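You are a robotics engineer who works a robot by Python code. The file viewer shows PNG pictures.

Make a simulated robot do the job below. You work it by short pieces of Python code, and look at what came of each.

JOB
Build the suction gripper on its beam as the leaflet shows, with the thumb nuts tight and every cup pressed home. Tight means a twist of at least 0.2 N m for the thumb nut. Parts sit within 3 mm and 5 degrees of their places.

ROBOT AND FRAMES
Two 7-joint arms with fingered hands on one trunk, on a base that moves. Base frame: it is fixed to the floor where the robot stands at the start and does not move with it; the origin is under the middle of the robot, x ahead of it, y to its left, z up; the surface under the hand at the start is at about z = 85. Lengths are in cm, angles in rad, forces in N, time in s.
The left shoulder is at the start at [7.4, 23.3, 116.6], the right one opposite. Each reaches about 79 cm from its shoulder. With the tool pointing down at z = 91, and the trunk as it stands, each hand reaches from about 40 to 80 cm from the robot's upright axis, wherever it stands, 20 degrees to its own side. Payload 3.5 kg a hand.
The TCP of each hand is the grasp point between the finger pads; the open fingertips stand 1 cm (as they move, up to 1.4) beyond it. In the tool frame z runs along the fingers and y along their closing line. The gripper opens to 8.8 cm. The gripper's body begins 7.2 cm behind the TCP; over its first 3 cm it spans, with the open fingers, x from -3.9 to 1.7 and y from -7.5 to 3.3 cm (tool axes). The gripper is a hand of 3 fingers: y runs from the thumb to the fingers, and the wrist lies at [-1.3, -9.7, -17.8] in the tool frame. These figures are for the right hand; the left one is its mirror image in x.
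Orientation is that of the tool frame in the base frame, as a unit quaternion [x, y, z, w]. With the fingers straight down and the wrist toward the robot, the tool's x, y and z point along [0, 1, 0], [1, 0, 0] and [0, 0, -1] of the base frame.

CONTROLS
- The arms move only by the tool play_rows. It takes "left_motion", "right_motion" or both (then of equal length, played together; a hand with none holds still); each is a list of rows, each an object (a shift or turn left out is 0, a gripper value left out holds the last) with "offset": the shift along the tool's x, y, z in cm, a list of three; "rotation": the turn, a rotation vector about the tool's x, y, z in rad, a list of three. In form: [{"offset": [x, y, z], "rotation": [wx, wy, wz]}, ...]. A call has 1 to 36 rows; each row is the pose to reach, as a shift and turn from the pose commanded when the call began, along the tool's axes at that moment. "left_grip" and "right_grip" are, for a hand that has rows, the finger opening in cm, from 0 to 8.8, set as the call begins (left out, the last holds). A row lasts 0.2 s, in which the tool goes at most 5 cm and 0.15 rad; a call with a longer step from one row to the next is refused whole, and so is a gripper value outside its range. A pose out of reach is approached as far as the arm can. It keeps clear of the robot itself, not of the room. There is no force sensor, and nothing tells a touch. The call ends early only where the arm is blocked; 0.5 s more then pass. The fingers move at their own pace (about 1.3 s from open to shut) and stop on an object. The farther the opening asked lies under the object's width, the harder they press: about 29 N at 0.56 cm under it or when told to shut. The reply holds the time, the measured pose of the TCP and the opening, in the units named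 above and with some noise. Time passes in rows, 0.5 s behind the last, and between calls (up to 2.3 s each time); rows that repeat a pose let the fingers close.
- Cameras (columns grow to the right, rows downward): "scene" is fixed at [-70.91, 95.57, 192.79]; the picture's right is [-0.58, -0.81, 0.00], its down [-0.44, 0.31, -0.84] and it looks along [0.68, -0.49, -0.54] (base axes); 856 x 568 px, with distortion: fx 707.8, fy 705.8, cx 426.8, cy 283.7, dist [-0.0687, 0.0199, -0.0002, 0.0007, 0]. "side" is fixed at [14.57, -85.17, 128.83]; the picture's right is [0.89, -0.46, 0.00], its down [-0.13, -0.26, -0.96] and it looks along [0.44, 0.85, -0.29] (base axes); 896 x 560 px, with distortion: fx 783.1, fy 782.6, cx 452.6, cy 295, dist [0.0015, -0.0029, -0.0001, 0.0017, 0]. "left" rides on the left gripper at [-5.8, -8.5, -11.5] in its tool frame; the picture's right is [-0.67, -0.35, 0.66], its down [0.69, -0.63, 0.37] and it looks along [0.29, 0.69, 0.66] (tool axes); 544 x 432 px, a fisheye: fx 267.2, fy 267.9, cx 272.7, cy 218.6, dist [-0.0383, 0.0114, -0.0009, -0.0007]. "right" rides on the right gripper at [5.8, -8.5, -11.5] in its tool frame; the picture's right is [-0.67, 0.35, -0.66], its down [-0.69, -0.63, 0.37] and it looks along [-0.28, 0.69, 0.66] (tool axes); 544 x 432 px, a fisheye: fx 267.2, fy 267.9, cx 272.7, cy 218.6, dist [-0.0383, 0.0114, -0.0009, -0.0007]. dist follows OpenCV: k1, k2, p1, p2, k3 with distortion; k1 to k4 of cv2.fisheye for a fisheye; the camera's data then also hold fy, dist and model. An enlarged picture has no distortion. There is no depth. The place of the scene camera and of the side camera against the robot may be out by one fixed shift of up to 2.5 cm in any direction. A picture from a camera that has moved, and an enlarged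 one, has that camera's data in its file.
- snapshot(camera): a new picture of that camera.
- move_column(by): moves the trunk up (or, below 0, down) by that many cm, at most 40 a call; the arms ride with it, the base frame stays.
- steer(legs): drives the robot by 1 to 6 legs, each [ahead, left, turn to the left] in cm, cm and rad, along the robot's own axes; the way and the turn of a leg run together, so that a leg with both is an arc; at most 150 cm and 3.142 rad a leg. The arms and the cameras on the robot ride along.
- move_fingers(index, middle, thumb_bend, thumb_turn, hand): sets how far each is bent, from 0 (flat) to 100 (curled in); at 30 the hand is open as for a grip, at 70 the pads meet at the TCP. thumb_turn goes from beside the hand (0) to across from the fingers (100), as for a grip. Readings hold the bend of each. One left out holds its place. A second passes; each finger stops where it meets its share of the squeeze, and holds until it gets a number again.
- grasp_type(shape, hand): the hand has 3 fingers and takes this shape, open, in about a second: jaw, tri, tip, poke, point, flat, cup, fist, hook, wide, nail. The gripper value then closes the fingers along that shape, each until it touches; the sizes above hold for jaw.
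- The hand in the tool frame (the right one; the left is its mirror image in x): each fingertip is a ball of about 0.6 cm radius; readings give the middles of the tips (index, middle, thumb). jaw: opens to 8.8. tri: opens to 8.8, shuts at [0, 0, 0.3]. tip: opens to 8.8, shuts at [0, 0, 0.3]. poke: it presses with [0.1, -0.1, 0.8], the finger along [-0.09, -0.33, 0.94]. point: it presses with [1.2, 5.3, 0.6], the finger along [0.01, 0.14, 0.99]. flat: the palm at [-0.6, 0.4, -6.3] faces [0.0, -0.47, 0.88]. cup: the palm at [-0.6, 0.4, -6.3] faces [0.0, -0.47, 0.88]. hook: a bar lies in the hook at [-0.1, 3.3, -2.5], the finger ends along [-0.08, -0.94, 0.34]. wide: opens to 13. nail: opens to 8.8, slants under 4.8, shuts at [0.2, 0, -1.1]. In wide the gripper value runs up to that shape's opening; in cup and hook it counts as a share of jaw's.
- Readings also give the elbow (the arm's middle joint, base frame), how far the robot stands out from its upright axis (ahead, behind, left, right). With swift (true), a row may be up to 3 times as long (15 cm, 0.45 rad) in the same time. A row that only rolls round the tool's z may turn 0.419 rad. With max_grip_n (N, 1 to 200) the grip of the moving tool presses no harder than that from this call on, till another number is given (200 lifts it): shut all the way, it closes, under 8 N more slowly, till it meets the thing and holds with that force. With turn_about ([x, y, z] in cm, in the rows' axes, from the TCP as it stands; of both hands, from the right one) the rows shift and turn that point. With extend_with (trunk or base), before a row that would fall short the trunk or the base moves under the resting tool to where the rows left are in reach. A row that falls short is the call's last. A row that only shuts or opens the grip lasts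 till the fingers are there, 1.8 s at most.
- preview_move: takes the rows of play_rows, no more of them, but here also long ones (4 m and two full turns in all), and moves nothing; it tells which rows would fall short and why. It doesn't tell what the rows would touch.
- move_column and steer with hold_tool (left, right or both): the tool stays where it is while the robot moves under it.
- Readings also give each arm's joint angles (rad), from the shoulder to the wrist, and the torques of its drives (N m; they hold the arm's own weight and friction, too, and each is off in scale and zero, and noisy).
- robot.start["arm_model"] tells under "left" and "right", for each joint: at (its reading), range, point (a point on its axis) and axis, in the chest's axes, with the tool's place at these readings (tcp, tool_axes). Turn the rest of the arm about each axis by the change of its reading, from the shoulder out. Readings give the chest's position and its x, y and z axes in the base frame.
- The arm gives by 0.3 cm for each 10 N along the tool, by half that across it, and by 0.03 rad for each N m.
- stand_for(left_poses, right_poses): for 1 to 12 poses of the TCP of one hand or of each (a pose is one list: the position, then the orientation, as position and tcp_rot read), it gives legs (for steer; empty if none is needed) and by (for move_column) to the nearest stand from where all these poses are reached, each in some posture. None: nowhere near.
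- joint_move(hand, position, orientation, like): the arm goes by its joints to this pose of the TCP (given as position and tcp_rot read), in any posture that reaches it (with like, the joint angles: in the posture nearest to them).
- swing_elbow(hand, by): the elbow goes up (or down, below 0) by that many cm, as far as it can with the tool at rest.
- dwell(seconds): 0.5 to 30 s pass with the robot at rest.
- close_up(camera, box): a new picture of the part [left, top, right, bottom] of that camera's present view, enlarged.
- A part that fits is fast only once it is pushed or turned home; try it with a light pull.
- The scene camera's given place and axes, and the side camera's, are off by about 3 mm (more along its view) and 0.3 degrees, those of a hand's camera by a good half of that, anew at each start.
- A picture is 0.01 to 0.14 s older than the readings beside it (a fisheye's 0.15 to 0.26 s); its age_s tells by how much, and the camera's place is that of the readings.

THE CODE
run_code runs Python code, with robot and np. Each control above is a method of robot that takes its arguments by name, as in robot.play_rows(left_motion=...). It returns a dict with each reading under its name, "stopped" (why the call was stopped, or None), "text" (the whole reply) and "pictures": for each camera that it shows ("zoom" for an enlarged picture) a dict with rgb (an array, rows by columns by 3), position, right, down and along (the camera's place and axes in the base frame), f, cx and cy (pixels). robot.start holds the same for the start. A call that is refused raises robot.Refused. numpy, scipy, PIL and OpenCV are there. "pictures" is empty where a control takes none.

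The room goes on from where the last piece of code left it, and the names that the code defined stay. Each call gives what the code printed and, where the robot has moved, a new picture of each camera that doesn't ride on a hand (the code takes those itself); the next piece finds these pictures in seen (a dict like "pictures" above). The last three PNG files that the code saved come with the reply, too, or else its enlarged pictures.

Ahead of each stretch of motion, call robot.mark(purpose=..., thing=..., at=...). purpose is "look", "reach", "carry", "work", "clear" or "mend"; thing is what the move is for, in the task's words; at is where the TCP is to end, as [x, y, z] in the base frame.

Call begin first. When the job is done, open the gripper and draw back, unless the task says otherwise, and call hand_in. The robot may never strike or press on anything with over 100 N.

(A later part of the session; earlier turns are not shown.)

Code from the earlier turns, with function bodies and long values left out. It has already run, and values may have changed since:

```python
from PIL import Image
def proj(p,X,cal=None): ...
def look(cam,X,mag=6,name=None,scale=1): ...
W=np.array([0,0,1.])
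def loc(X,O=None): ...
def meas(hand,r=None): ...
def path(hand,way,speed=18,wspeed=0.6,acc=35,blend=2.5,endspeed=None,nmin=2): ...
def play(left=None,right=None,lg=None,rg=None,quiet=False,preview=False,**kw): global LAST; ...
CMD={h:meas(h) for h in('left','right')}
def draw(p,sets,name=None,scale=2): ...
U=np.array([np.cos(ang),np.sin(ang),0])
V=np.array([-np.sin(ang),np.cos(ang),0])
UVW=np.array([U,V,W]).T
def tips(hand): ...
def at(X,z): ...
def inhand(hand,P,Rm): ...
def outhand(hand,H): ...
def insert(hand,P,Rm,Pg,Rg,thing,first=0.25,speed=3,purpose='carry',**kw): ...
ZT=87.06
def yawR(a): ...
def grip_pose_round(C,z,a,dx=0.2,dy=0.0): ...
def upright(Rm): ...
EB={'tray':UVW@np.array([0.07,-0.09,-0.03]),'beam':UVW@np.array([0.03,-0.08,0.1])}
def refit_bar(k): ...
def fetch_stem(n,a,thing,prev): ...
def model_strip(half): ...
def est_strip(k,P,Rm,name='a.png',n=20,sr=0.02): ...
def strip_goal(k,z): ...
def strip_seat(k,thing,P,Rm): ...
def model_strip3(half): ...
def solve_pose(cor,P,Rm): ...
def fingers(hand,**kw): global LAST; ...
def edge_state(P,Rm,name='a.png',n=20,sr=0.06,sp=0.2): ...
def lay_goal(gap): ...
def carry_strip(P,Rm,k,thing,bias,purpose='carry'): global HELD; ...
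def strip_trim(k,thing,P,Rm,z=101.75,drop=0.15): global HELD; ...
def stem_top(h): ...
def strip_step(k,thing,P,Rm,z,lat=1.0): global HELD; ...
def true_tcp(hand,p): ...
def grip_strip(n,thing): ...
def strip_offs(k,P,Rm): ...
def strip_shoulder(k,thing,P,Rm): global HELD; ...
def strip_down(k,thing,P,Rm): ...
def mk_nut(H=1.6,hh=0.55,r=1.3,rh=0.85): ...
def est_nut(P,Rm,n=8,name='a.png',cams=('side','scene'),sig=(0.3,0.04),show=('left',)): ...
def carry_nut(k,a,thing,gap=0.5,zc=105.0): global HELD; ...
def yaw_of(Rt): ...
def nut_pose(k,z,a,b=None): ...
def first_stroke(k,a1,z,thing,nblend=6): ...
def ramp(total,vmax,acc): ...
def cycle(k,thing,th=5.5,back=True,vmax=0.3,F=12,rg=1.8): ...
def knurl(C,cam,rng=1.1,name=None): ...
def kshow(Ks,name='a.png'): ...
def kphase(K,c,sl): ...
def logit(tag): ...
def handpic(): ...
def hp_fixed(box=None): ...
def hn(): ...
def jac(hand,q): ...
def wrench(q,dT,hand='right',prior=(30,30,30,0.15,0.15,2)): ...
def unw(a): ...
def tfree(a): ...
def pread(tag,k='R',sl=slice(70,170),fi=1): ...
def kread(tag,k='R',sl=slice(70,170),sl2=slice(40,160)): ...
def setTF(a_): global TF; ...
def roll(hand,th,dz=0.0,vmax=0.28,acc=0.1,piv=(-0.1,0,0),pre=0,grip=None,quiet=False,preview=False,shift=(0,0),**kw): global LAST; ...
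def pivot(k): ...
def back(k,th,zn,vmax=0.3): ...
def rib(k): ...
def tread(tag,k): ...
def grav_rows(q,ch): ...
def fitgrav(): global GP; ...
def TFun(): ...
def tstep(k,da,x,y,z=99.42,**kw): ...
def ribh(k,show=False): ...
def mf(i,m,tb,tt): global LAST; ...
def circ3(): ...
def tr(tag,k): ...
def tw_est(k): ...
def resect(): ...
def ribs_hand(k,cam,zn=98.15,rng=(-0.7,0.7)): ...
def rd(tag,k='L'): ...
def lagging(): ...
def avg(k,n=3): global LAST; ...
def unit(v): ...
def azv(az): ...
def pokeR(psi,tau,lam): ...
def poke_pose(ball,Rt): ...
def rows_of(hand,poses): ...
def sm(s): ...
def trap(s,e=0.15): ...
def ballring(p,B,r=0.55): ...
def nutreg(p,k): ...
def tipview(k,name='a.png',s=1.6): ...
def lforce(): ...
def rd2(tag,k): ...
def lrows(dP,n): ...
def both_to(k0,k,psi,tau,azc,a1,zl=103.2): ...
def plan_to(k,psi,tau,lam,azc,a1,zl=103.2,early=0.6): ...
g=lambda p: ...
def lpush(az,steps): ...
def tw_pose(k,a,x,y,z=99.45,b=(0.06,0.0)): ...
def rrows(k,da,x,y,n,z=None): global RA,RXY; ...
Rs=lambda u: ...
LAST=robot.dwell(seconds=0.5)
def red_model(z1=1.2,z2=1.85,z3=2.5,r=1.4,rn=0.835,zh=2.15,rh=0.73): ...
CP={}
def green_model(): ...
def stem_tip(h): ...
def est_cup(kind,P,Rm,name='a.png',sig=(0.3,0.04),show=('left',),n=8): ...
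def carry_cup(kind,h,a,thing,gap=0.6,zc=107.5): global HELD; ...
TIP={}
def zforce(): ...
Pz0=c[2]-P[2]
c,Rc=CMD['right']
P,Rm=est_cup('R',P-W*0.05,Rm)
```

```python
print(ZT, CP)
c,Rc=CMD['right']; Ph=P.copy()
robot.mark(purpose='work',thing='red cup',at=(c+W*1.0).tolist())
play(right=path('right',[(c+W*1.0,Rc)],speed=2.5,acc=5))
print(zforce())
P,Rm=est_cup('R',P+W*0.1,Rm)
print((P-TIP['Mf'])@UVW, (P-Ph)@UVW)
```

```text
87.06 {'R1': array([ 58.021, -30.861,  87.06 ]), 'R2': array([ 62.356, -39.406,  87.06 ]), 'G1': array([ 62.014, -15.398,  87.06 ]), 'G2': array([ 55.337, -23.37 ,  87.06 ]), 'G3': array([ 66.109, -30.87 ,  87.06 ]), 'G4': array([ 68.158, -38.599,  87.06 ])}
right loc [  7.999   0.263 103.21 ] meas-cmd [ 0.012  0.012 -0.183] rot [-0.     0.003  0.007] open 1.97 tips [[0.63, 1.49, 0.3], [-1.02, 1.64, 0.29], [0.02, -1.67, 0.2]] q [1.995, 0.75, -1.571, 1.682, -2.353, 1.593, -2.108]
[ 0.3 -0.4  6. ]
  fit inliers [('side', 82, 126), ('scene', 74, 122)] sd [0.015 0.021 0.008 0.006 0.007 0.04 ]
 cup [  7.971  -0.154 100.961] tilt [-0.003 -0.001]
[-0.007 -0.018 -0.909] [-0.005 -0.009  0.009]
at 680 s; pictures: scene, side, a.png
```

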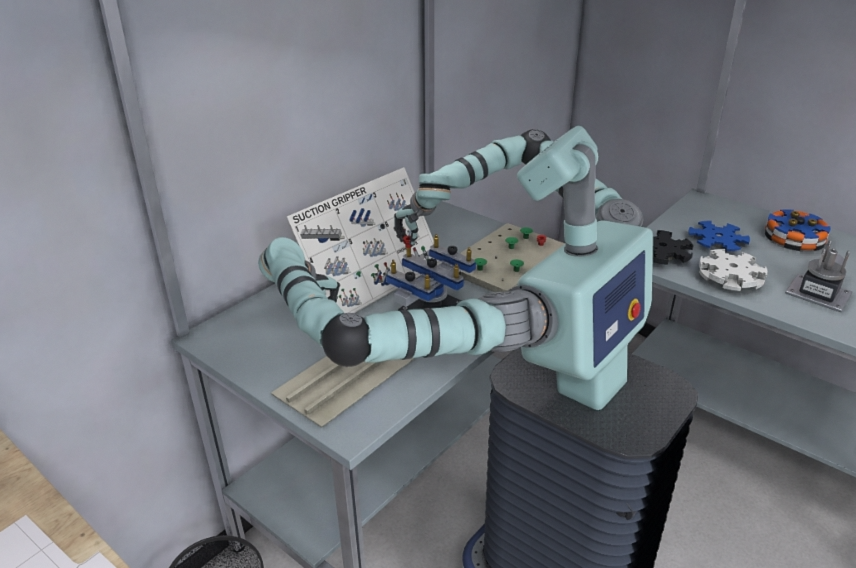

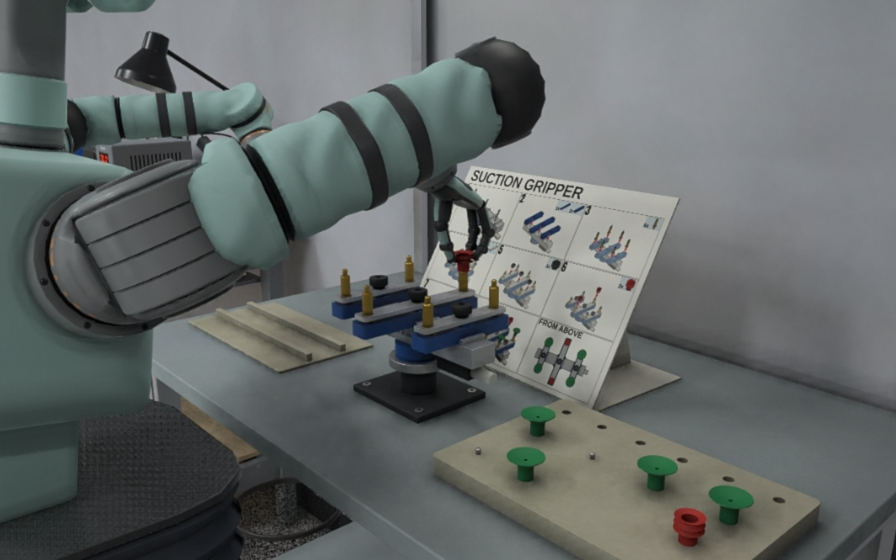

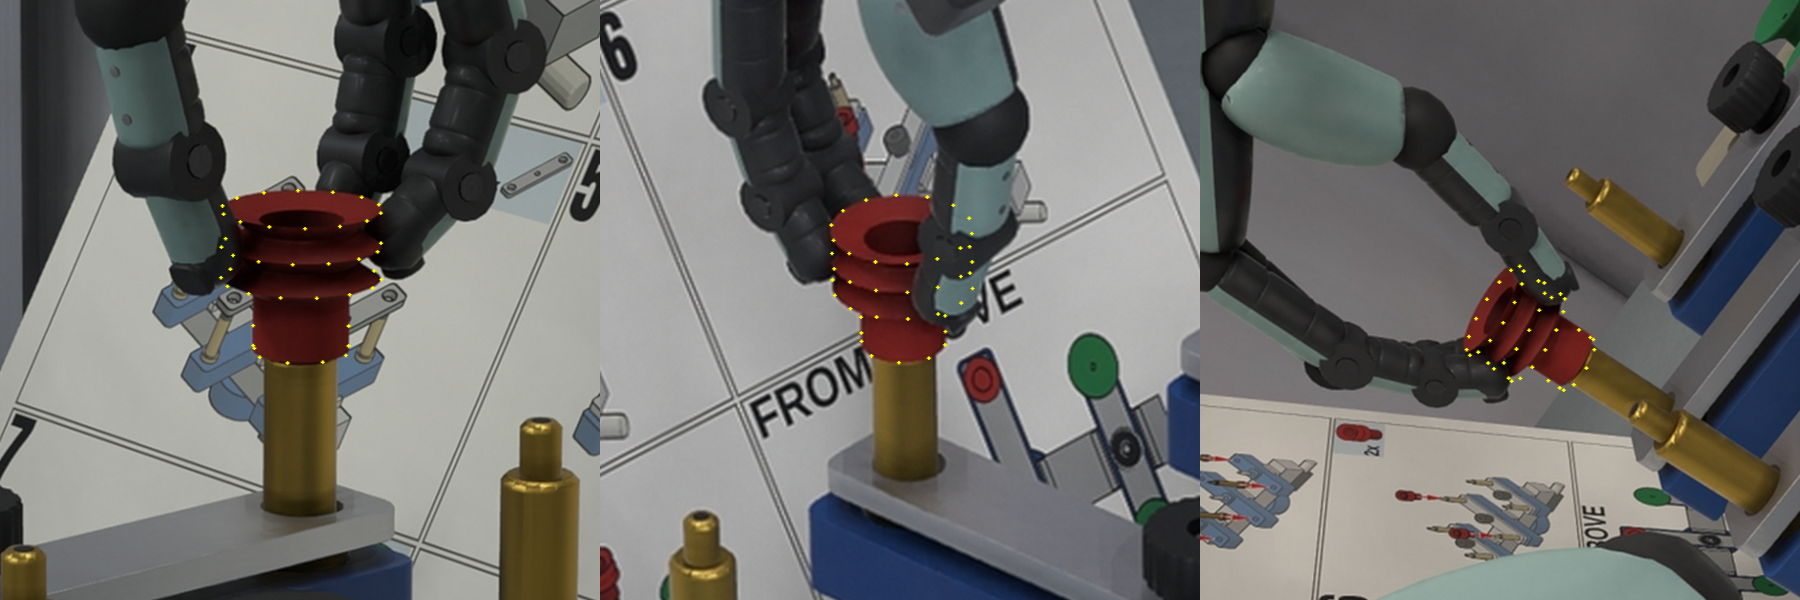

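```python
PLACED={'Mf':P.copy()}
CP['R2'],Rr_=est_cup('R',CP['R2'],UVW,show=())
G,Rg=grip_pose_round(CP['R2'],89.35,-0.9,dx=0.15,dy=-0.03); G=G-EB['tray']
print(loc(G),Rg[:,1]@UVW,Rg[:,0]@UVW)
c=CMD['right'][0]
pp=path('right',[(at(c,107.5),CMD['right'][1],2.5),(at(G,107.5),None,9),(G+[0,0,4],Rg,3),(G,Rg)],speed=18,acc=30,endspeed=12)
r=play(right=pp,preview=True)
```

```text
  fit inliers [('side', 112, 119), ('scene', 122, 123)] sd [0.014 0.013 0.01  0.005 0.005 0.04 ]
 cup [ -5.806 -44.782  87.052] tilt [ 0.003 -0.003]
[ -5.771 -44.608  89.315] [ 0.622 -0.783  0.   ] [0.783 0.622 0.   ]
23 rows: every row is in reach
right fingertips at the last pose, as now bent (base frame): [[64.1, -39.6, 89.3], [63.3, -41.0, 89.3], [61.2, -38.2, 89.4]]
at 680 s; pictures: scene, side, a.png
```

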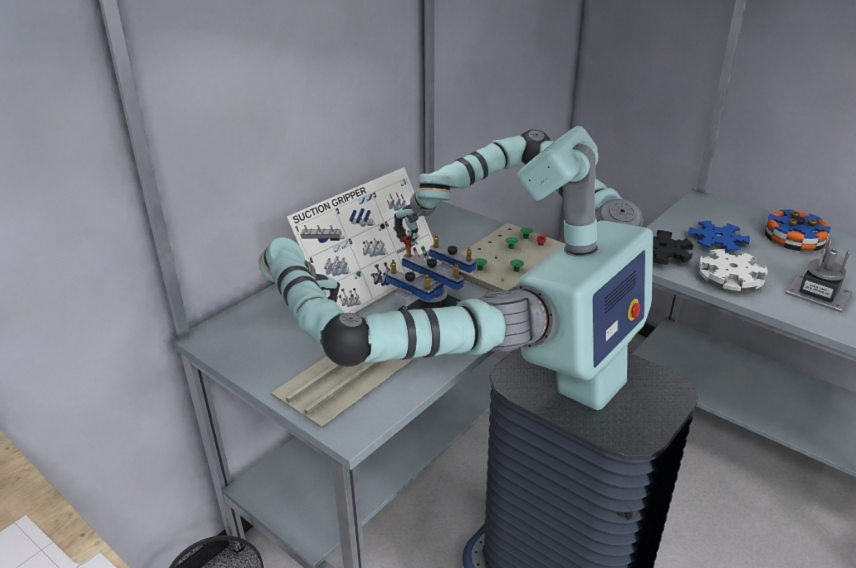

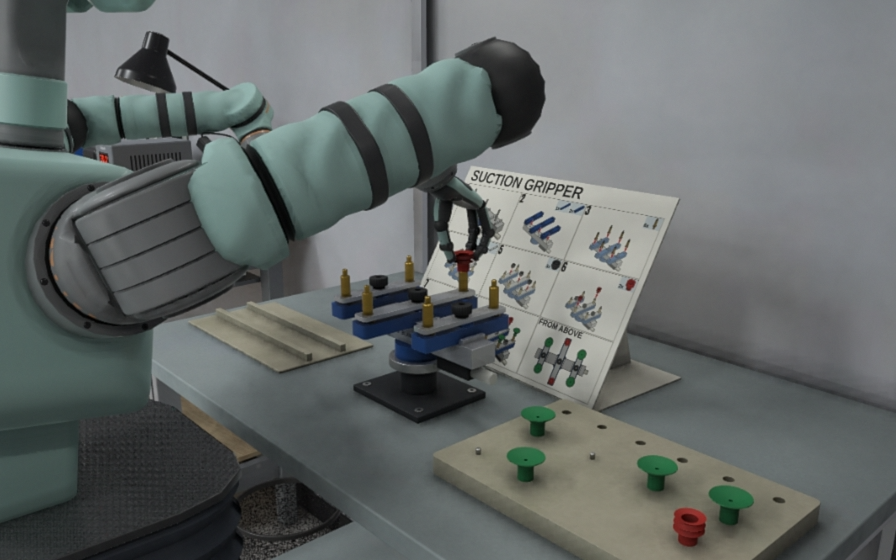

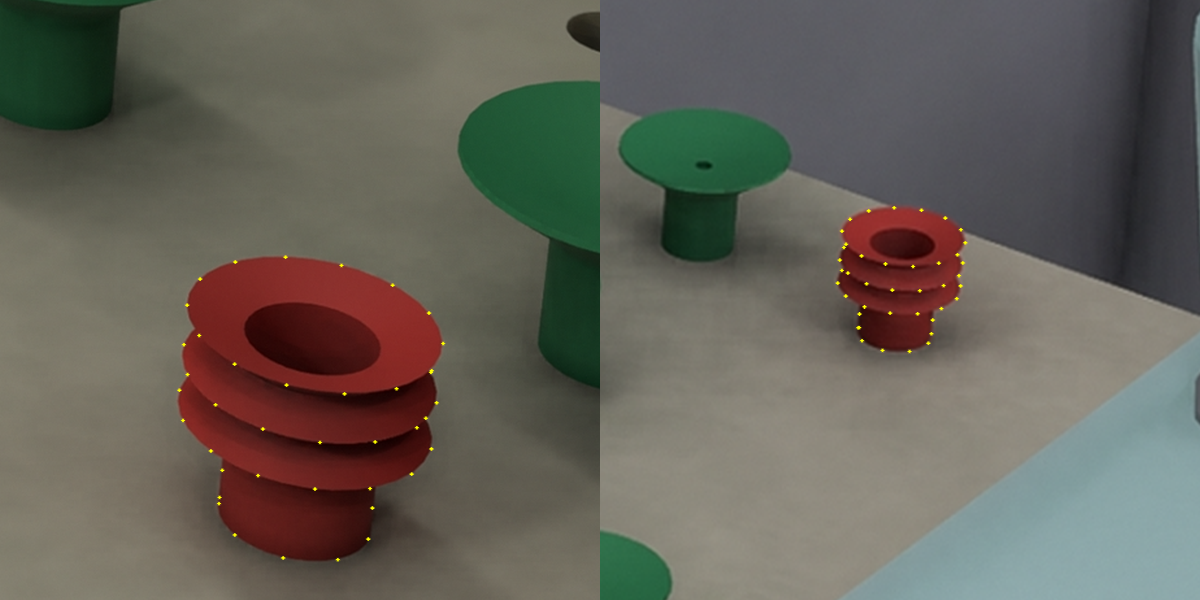

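```python
def leave_cup(thing,opening,G,Rg,nxt,ease=0.3,zc=107.5,op2=None,zpre=4):
    c,Rc=CMD['right']
    robot.mark(purpose='clear',thing=thing,at=at(c,zc).tolist())
    play(right=[(c-W*ease,Rc)]*2,rg=opening,quiet=True); print('open',LAST['right_opening'],LAST['right_fingertips'])
    assert LAST['right_opening']>opening-0.5
    if G is None: return
    robot.mark(purpose='reach',thing=nxt,at=G.tolist())
    pp=path('right',[(at(c,zc),Rc,2.5),(at(G,zc),None,9),(G+[0,0,zpre],Rg,3),(G,Rg)],speed=18,acc=25,endspeed=10)
    play(right=pp,rg=op2)
G0,Rg=grip_pose_round(CP['R2'],89.35,-0.9,dx=0.15,dy=-0.03)
G=G0-EB['tray']-0.5*(0.25*U-0.15*V+0.15*W)
leave_cup('red cup',3.7,G,Rg,'red cup')
print('err',(meas('right')[0]-G0)@UVW)
def handview(C,name='a.png',cams=('side','scene','right')):
    ims=[]
    for cam in cams:
        p=look(cam,C,6 if cam!='right' else 4); s={'side':1.0,'scene':1.8}.get(cam,1.2)
        im=draw(p,[(proj(p,tips('right')),(255,0,255))],None,s); c=im.shape[1]//2; m=im.shape[0]//2; im=im[max(0,m-280):m+280,max(0,c-320):c+320]
        ims.append(np.pad(im,((0,560-im.shape[0]),(0,0),(0,0))))
    Image.fromarray(np.hstack(ims)).save(name)
handview(CP['R2']+W*2)
```

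```text
open 2.9 [[0.62, 2.05, 0.39], [-0.98, 2.14, 0.41], [-0.03, -2.22, 0.23]]
Traceback (most recent call last):
  File "code229", line 12, in <module>
    leave_cup('red cup',3.7,G,Rg,'red cup')
    ~~~~~~~~~^^^^^^^^^^^^^^^^^^^^^^^^^^^^^^
  File "code229", line 5, in leave_cup
    assert LAST['right_opening']>opening-0.5
           ^^^^^^^^^^^^^^^^^^^^^^^^^^^^^^^^^
AssertionError
at 681 s; pictures: scene, side
```

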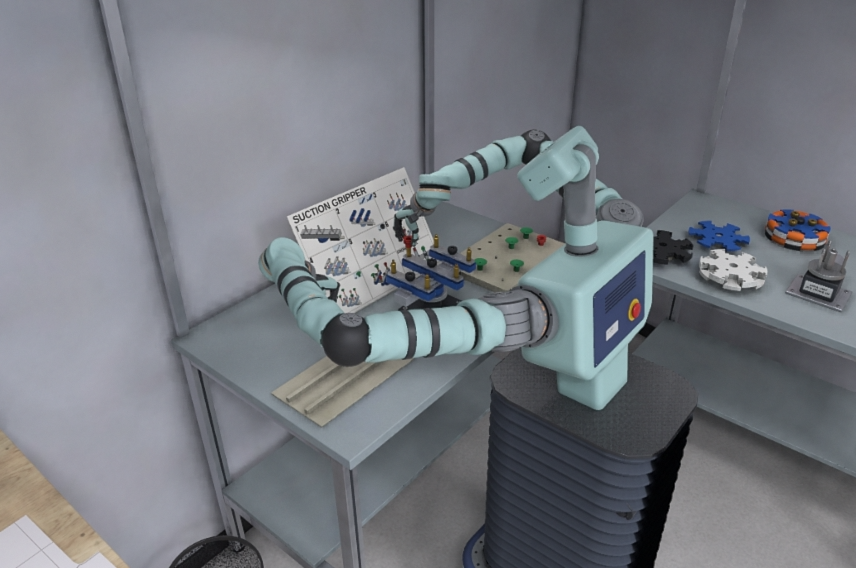

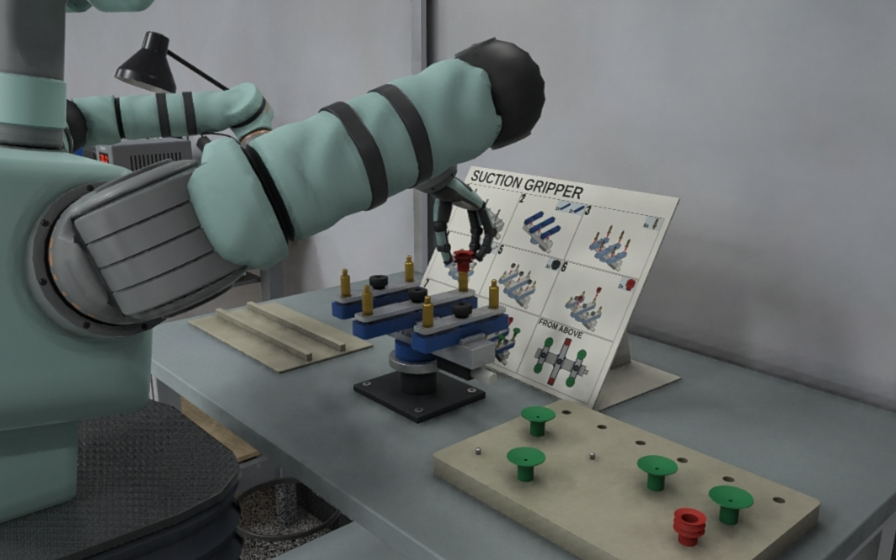

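```python
r=robot.snapshot(camera='right'); print({k:r[k] for k in r if 'right' in k and ('open' in k or 'tips' in k)})
def handview(C,name='a.png',cams=('side','scene','right')):
    ims=[]
    for cam in cams:
        p=look(cam,C,6 if cam!='right' else 4); s={'side':1.0,'scene':1.8}.get(cam,1.2)
        im=draw(p,[(proj(p,tips('right')),(255,0,255))],None,s); c=im.shape[1]//2; m=im.shape[0]//2; im=im[max(0,m-280):m+280,max(0,c-320):c+320]
        ims.append(np.pad(im,((0,560-im.shape[0]),(0,0),(0,0))))
    Image.fromarray(np.hstack(ims)).save(name)
handview(PLACED['Mf']+W*2)
```

```text
{}
at 681 s; pictures: a.png
```

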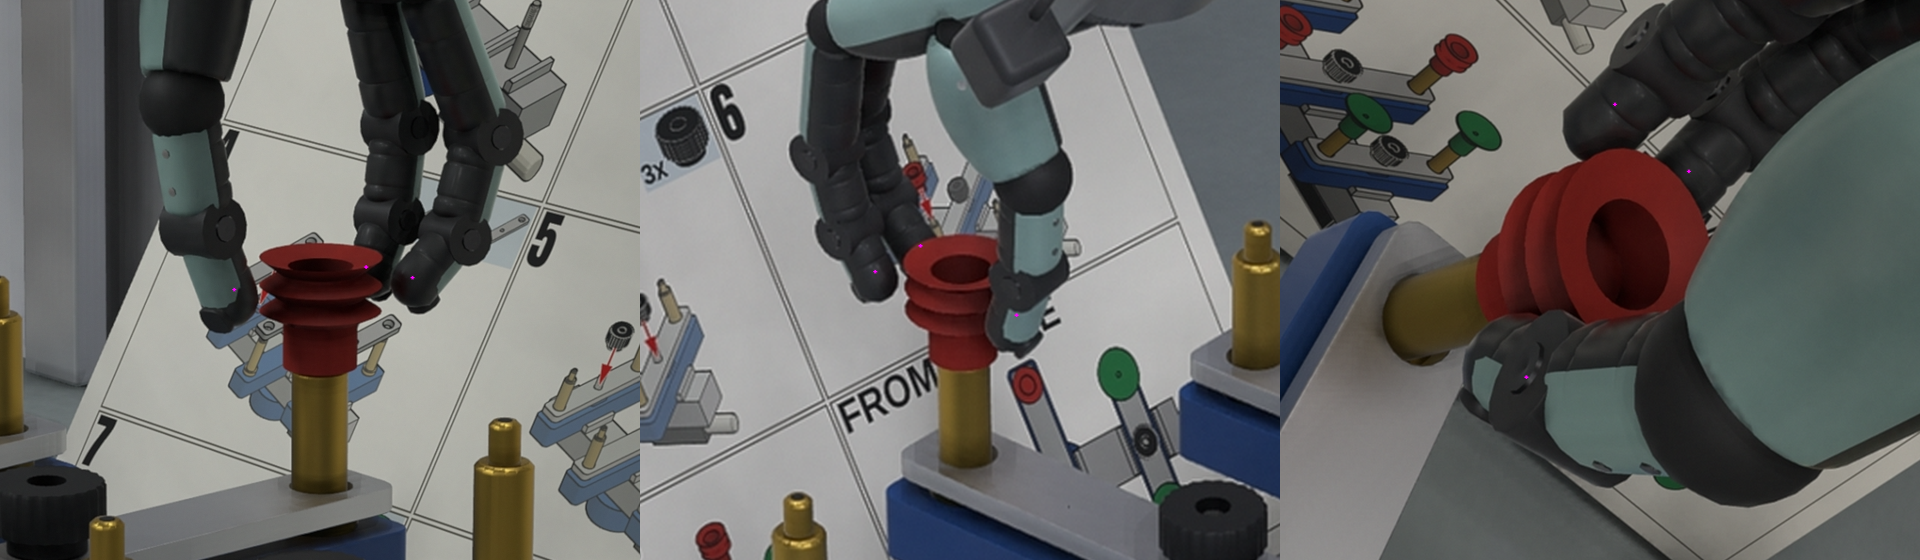

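```python
def go_cup(G,Rg,nxt,zc=107.5,op=None,zpre=4):
    c,Rc=CMD['right']
    robot.mark(purpose='reach',thing=nxt,at=G.tolist())
    pp=path('right',[(at(c,zc),Rc,2.5),(at(G,zc),None,9),(G+[0,0,zpre],Rg,3),(G,Rg)],speed=18,acc=20,endspeed=10)
    play(right=pp,rg=op)
go_cup(G,Rg,'red cup',op=4.0)
print('err',(meas('right')[0]-G0)@UVW)
handview(CP['R2']+W*2)
```

```text
right loc [ -5.717 -44.57   89.45 ] meas-cmd [ 0.179 -0.038  0.21 ] rot [-0.002  0.008  0.007] open 3.88 tips [[0.52, 2.55, 0.45], [-0.85, 2.5, 0.38], [-0.02, -2.62, 0.21]] q [1.634, 1.822, -1.948, 2.11, -2.648, 1.253, -1.648]
err [-0.01   0.095  0.1  ]
at 687 s; pictures: scene, side, a.png
```

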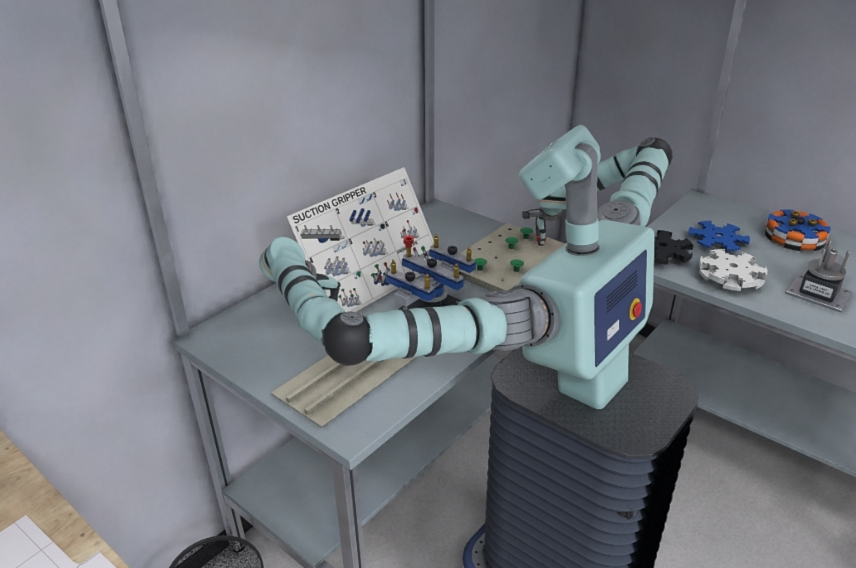

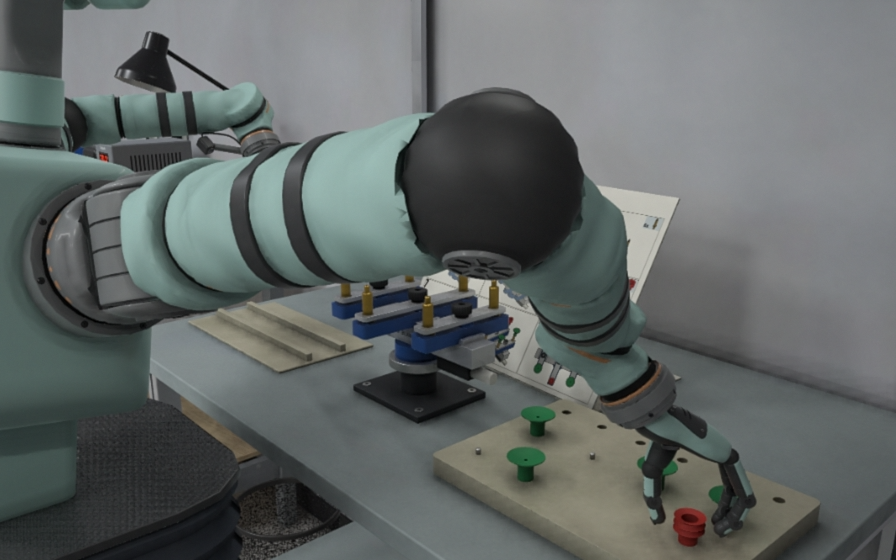

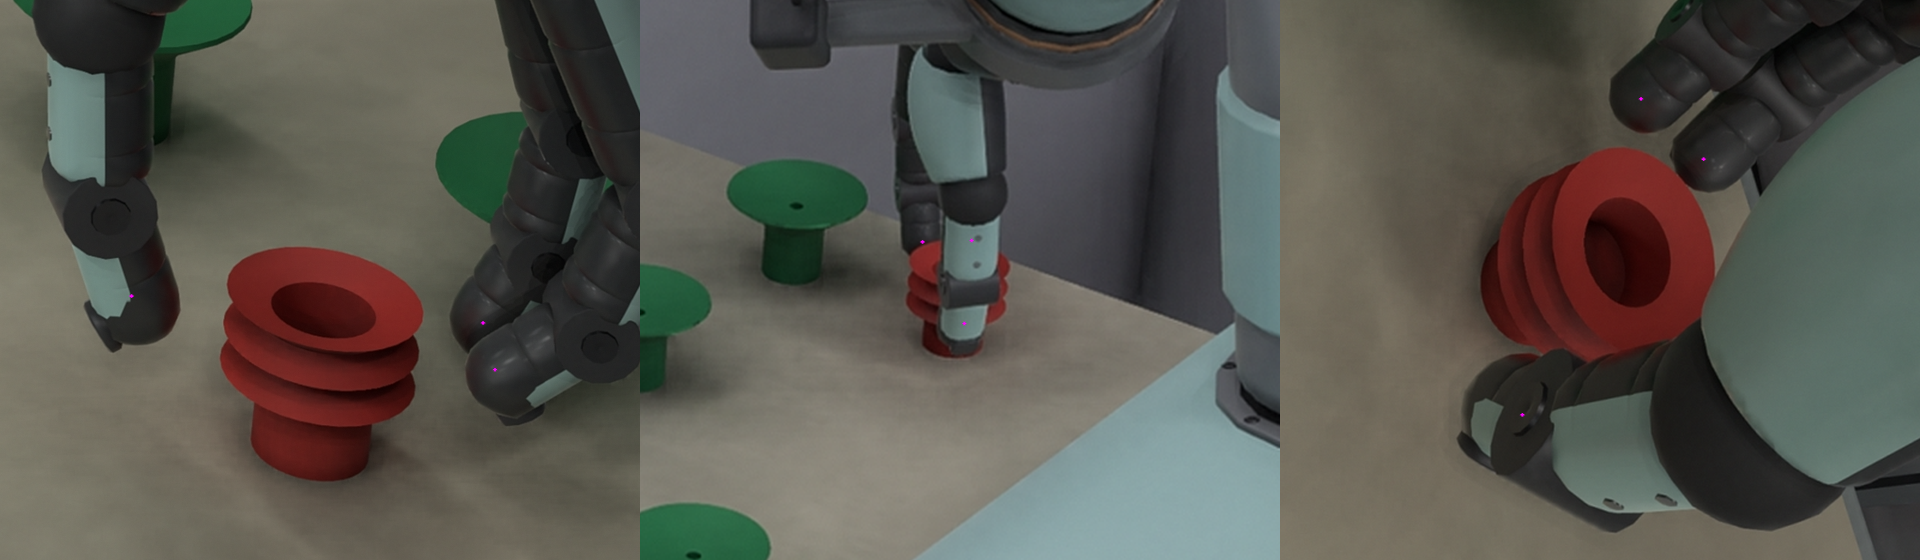

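```python
for h in ['Mn','Lf','Ln','Rf','Rn']:
    Ps,Rs_=stem_top(h); tp=Ps+Rs_[:,2]*4.7; TIP[h]=at(tp,101.87); print(h,loc(tp),loc(stem_tip(h)))
c,Rc=CMD['right']
robot.mark(purpose='reach',thing='red cup',at=(c-W*0.05).tolist())
play(right=[(c-W*0.05,Rc)]*3,rg=1.9,max_grip_n=14)
P,Rm=est_cup('R',CP['R2'],UVW,show=('right',))
HELD=inhand('right',P,Rm); print(HELD[0])
```

```text
fixed: end [ -7.986   0.141 100.845] tilt [-0.001 -0.   ]
  fit inliers [('side', 33, 95), ('scene', 52, 95)] sd [0.024 0.037 0.019 0.012 0.008 0.05 ]
 all:   end [ -7.987   0.144 100.847] tilt [ 0.    -0.001]
Mn [ -7.987   0.144 101.847] [ -8.002   0.179 101.858]
 fixed: end [  5.461   8.596 100.916] tilt [-0.017  0.02 ]
  fit inliers [('side', 15, 95), ('scene', 58, 96)] sd [0.044 0.043 0.097 0.023 0.032 0.05 ]
 all:   end [  5.462   8.599 100.92 ] tilt [-0.016  0.021]
Lf [  5.446   8.619 101.92 ] [  5.504   8.525 101.874]
 fixed: end [ -5.544   8.512 100.861] tilt [-0.006  0.002]
  fit inliers [('side', 26, 96), ('scene', 61, 95)] sd [0.036 0.04  0.056 0.017 0.018 0.05 ]
 all:   end [ -5.543   8.508 100.856] tilt [-0.006  0.001]
Ln [ -5.549   8.509 101.856] [ -5.557   8.508 101.831]
 fixed: end [  5.565  -8.503 100.735] tilt [-0.002  0.   ]
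  fit inliers [('side', 59, 96), ('scene', 54, 95)] sd [0.025 0.034 0.02  0.012 0.009 0.05 ]
 all:   end [  5.564  -8.504 100.732] tilt [-0.002 -0.   ]
Rf [  5.563  -8.504 101.732] [  5.583  -8.487 101.855]
 fixed: end [ -5.445  -8.479 100.849] tilt [-0.     0.003]
  fit inliers [('side', 40, 95), ('scene', 63, 95)] sd [0.022 0.033 0.017 0.011 0.007 0.05 ]
 all:   end [ -5.447  -8.478 100.851] tilt [-0.001  0.002]
Rn [ -5.448  -8.476 101.851] [ -5.449  -8.479 101.839]
right loc [ -5.605 -44.579  89.43 ] meas-cmd [ 0.291 -0.046  0.24 ] rot [-0.002  0.008  0.007] open 2.08 tips [[0.52, 1.41, 0.35], [-0.9, 1.52, 0.36], [0.05, -1.84, 0.23]] q [1.632, 1.82, -1.948, 2.107, -2.649, 1.251, -1.646]
  fit inliers [('side', 103, 118), ('scene', 90, 120)] sd [0.014 0.014 0.01  0.005 0.005 0.04 ]
 cup [ -5.862 -44.802  87.102] tilt [-0.019  0.031]
[-0.323  0.021  2.33 ]
at 689 s; pictures: scene, side, a.png
```

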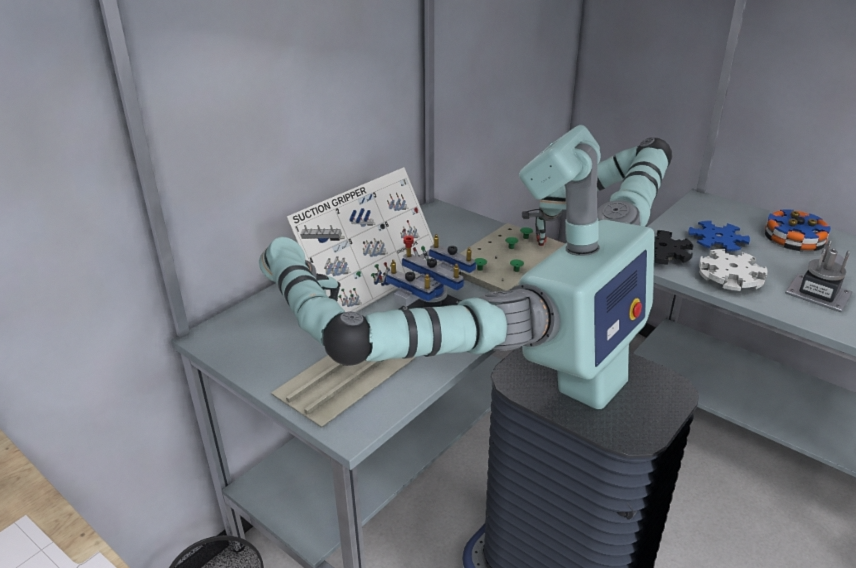

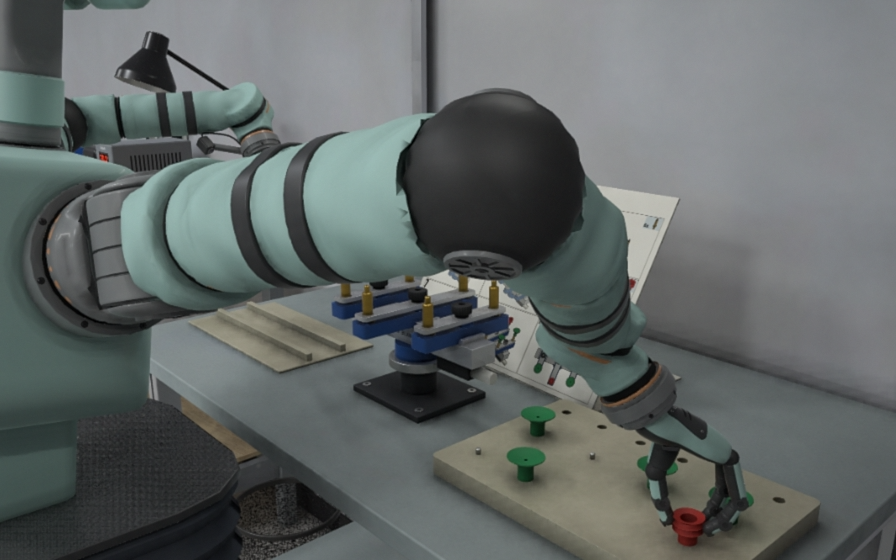

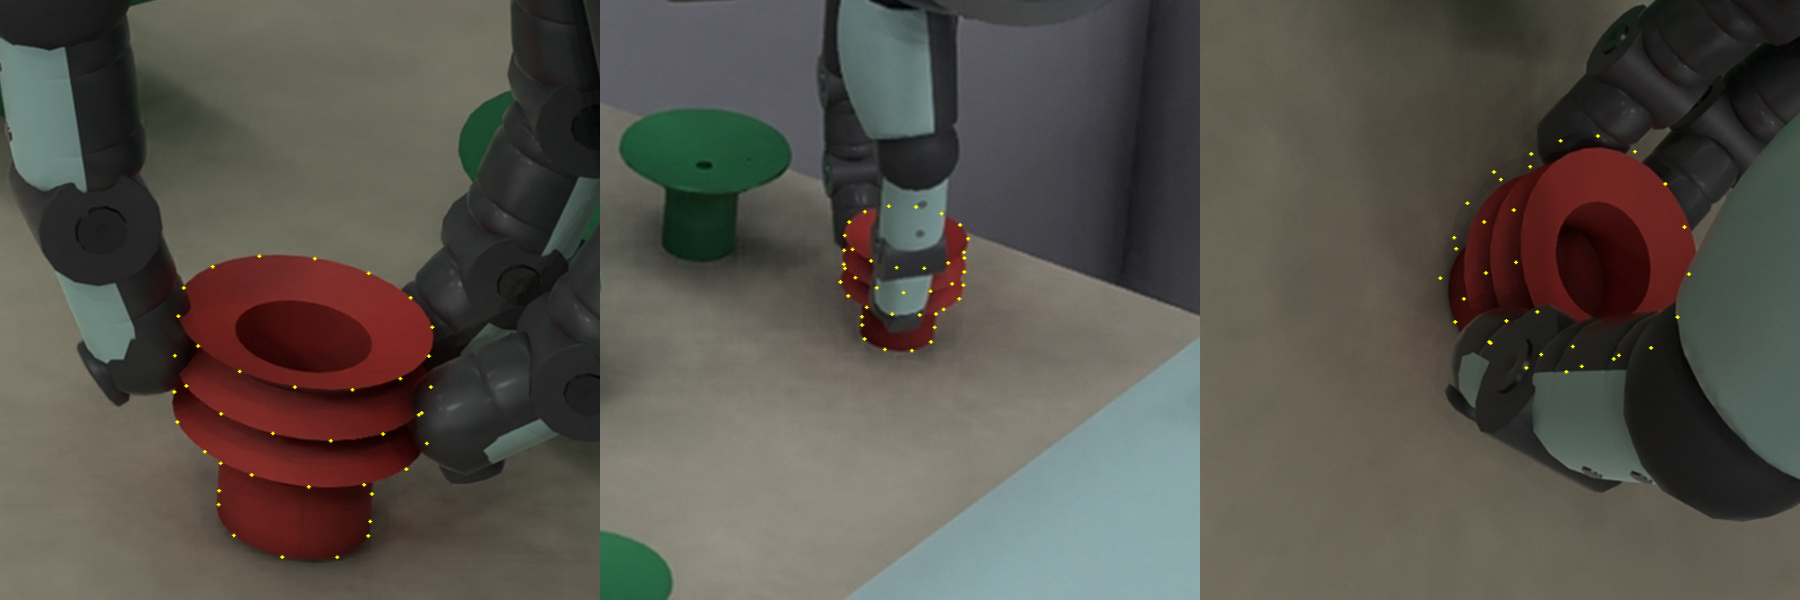

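```python
def carry_cup(kind,h,a,thing,gap=0.5,zc=107.5):
    global HELD
    Rt=yawR(a); Pg=TIP[h]+[0,0,gap]-Rt@HELD[0]-EB['beam']; c,Rc=CMD['right']
    pp=path('right',[(c+[0,0,3.5],Rc,0.5),(at(c,zc),None,7),(at(Pg,zc),Rt,2.0),(Pg,Rt)],speed=16,acc=15,endspeed=15)
    r=play(right=pp,preview=True); assert 'every row' in r['text']
    robot.mark(purpose='carry',thing=thing,at=Pg.tolist())
    play(right=pp)
    P,Rm=est_cup(kind,*outhand('right',HELD)); HELD=inhand('right',P,Rm); print(HELD[0],(P-TIP[h])@UVW,zforce()); return P,Rm
P,Rm=carry_cup('R','Mn',-0.2,'red cup')
```

```text
25 rows: every row is in reach
right fingertips at the last pose, as now bent (base frame): [[50.1, 4.4, 104.3], [50.3, 3.0, 104.2], [46.9, 3.7, 104.4]]
right loc [ -7.911   0.374 104.76 ] meas-cmd [ 0.089 -0.16   0.207] rot [0.002 0.004 0.005] open 1.95 tips [[0.52, 1.41, 0.35], [-0.9, 1.52, 0.36], [0.04, -1.81, 0.2]] q [2.119, 0.822, -1.492, 2.244, -2.386, 1.908, -1.681]
  fit inliers [('side', 103, 126), ('scene', 73, 121)] sd [0.013 0.021 0.007 0.006 0.006 0.04 ]
 cup [ -8.083   0.054 102.268] tilt [-0.025  0.004]
[-0.351 -0.096  2.492] [-0.096 -0.089  0.398] [ 0.1 -0.5  0.3]
at 695 s; pictures: scene, side, a.png
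```

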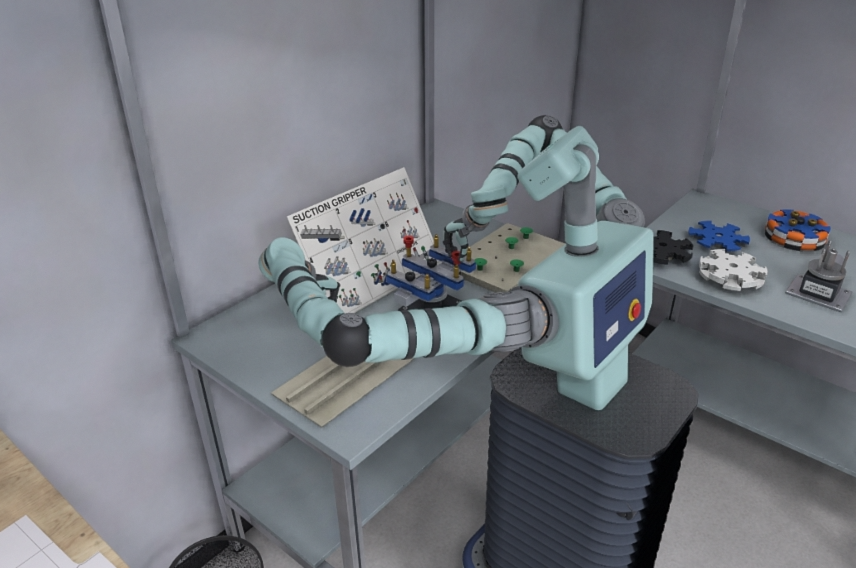

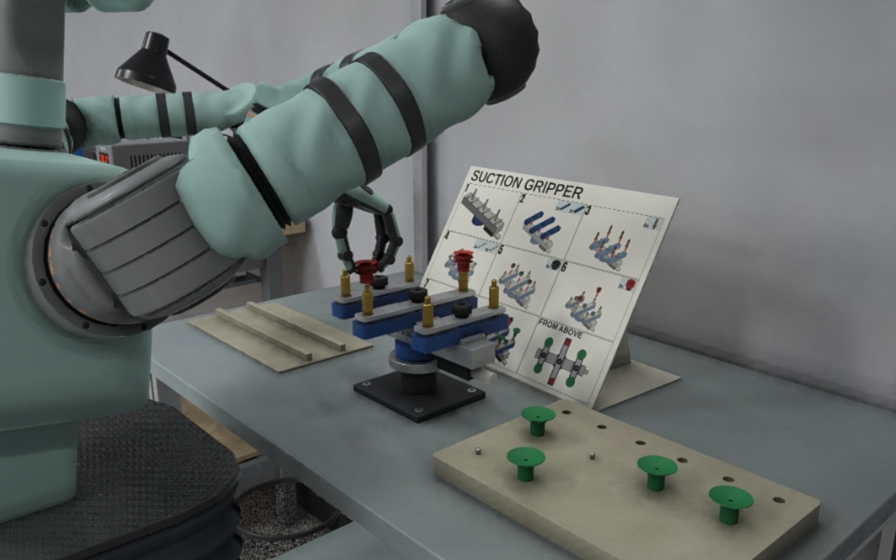

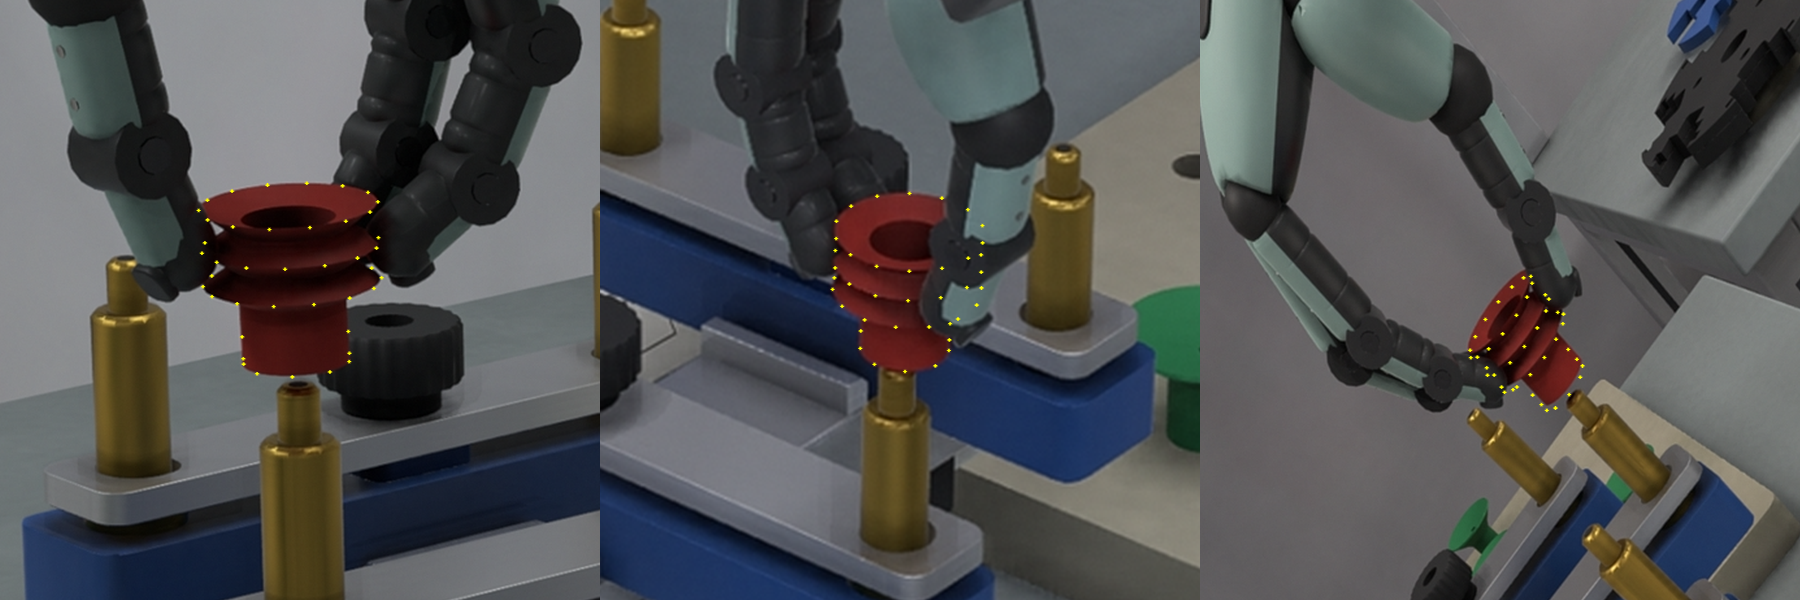

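```python
insert('right',P,Rm,at(TIP['Mn'],101.3),upright(Rm),'red cup',first=0.3,speed=2)
print(zforce())
P,Rm=est_cup('R',at(TIP['Mn'],101.3),upright(Rm))
print((P-TIP['Mn'])@UVW)
```

```text
right loc [ -7.823   0.589 103.67 ] meas-cmd [ 0.024 -0.025  0.086] rot [-0.003  0.001  0.004] open 2.11 tips [[0.52, 1.41, 0.35], [-0.93, 1.62, 0.37], [0.04, -1.81, 0.2]] q [2.096, 0.812, -1.501, 2.229, -2.384, 1.892, -1.682]
[ 0.6 -0.3 -0.7]
  fit inliers [('side', 105, 127), ('scene', 72, 120)] sd [0.013 0.019 0.007 0.006 0.006 0.04 ]
 cup [ -7.972   0.15  101.347] tilt [0.006 0.014]
[ 0.014  0.007 -0.523]
at 697 s; pictures: scene, side, a.png
```

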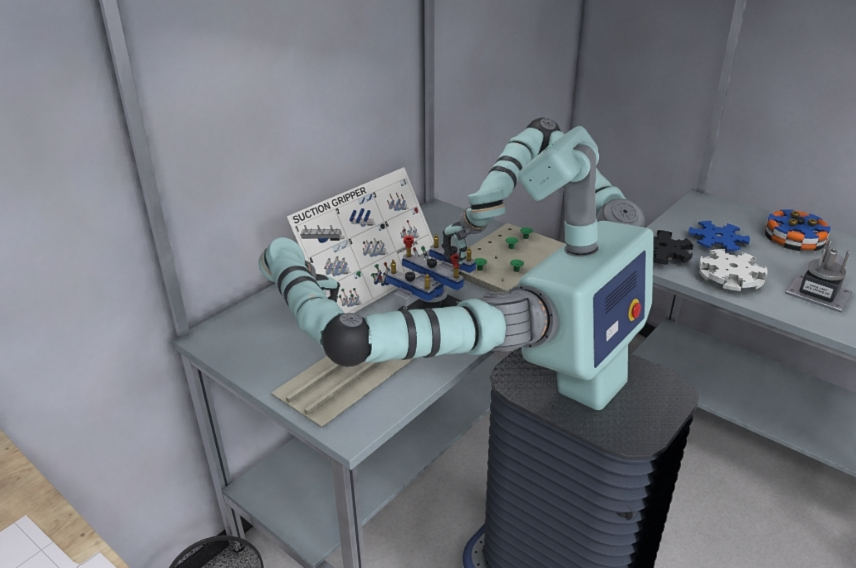

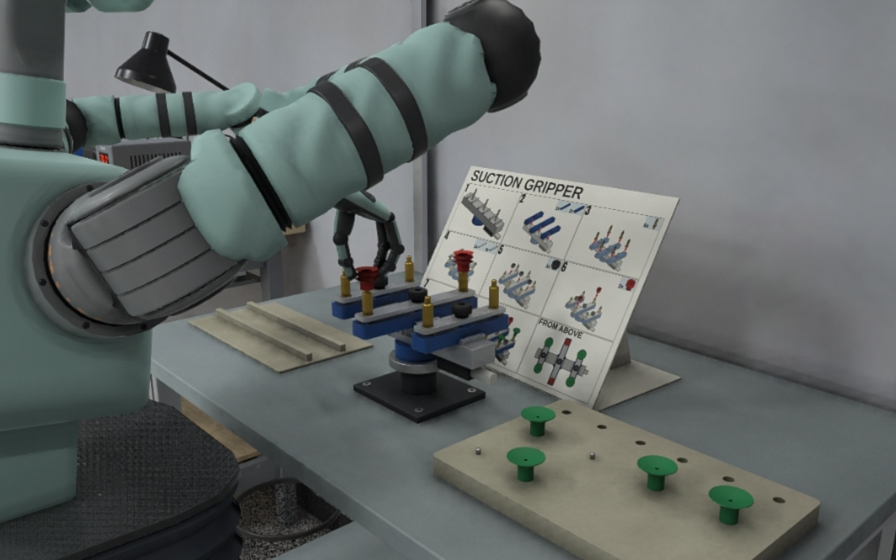

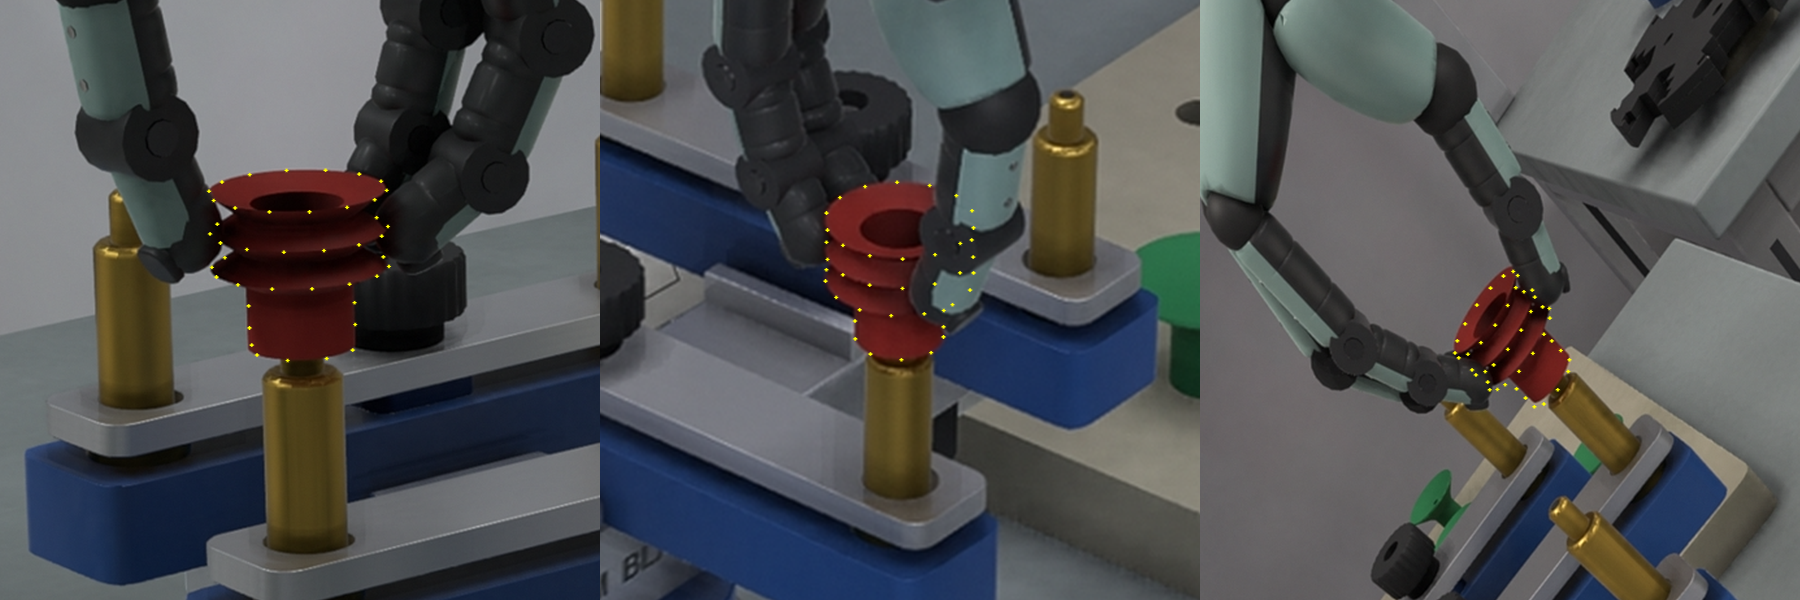

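```python
c,Rc=CMD['right']; Z0=c[2]-(P[2]-100.95)
robot.mark(purpose='work',thing='red cup',at=at(c,Z0-1.05).tolist())
play(right=path('right',[(at(c,Z0-1.05),Rc)],speed=2,acc=4),max_grip_n=20)
print(zforce())
P,Rm=est_cup('R',at(P,100.95),Rm)
print((P-TIP['Mn'])@UVW)
```

```text
right loc [ -7.925   0.75  102.25 ] meas-cmd [-0.078  0.136  0.113] rot [-0.003  0.001  0.005] open 1.77 tips [[0.41, 1.01, 0.22], [-0.91, 1.34, 0.32], [0.06, -1.44, 0.21]] q [2.072, 0.792, -1.524, 2.238, -2.417, 1.88, -1.649]
[ 2.8 -3.2  1.6]
  fit inliers [('side', 103, 127), ('scene', 60, 118)] sd [0.013 0.02  0.007 0.006 0.006 0.04 ]
 cup [ -7.977   0.118 100.963] tilt [ 0.008 -0.01 ]
[ 0.01  -0.026 -0.907]
at 698 s; pictures: scene, side, a.png
```

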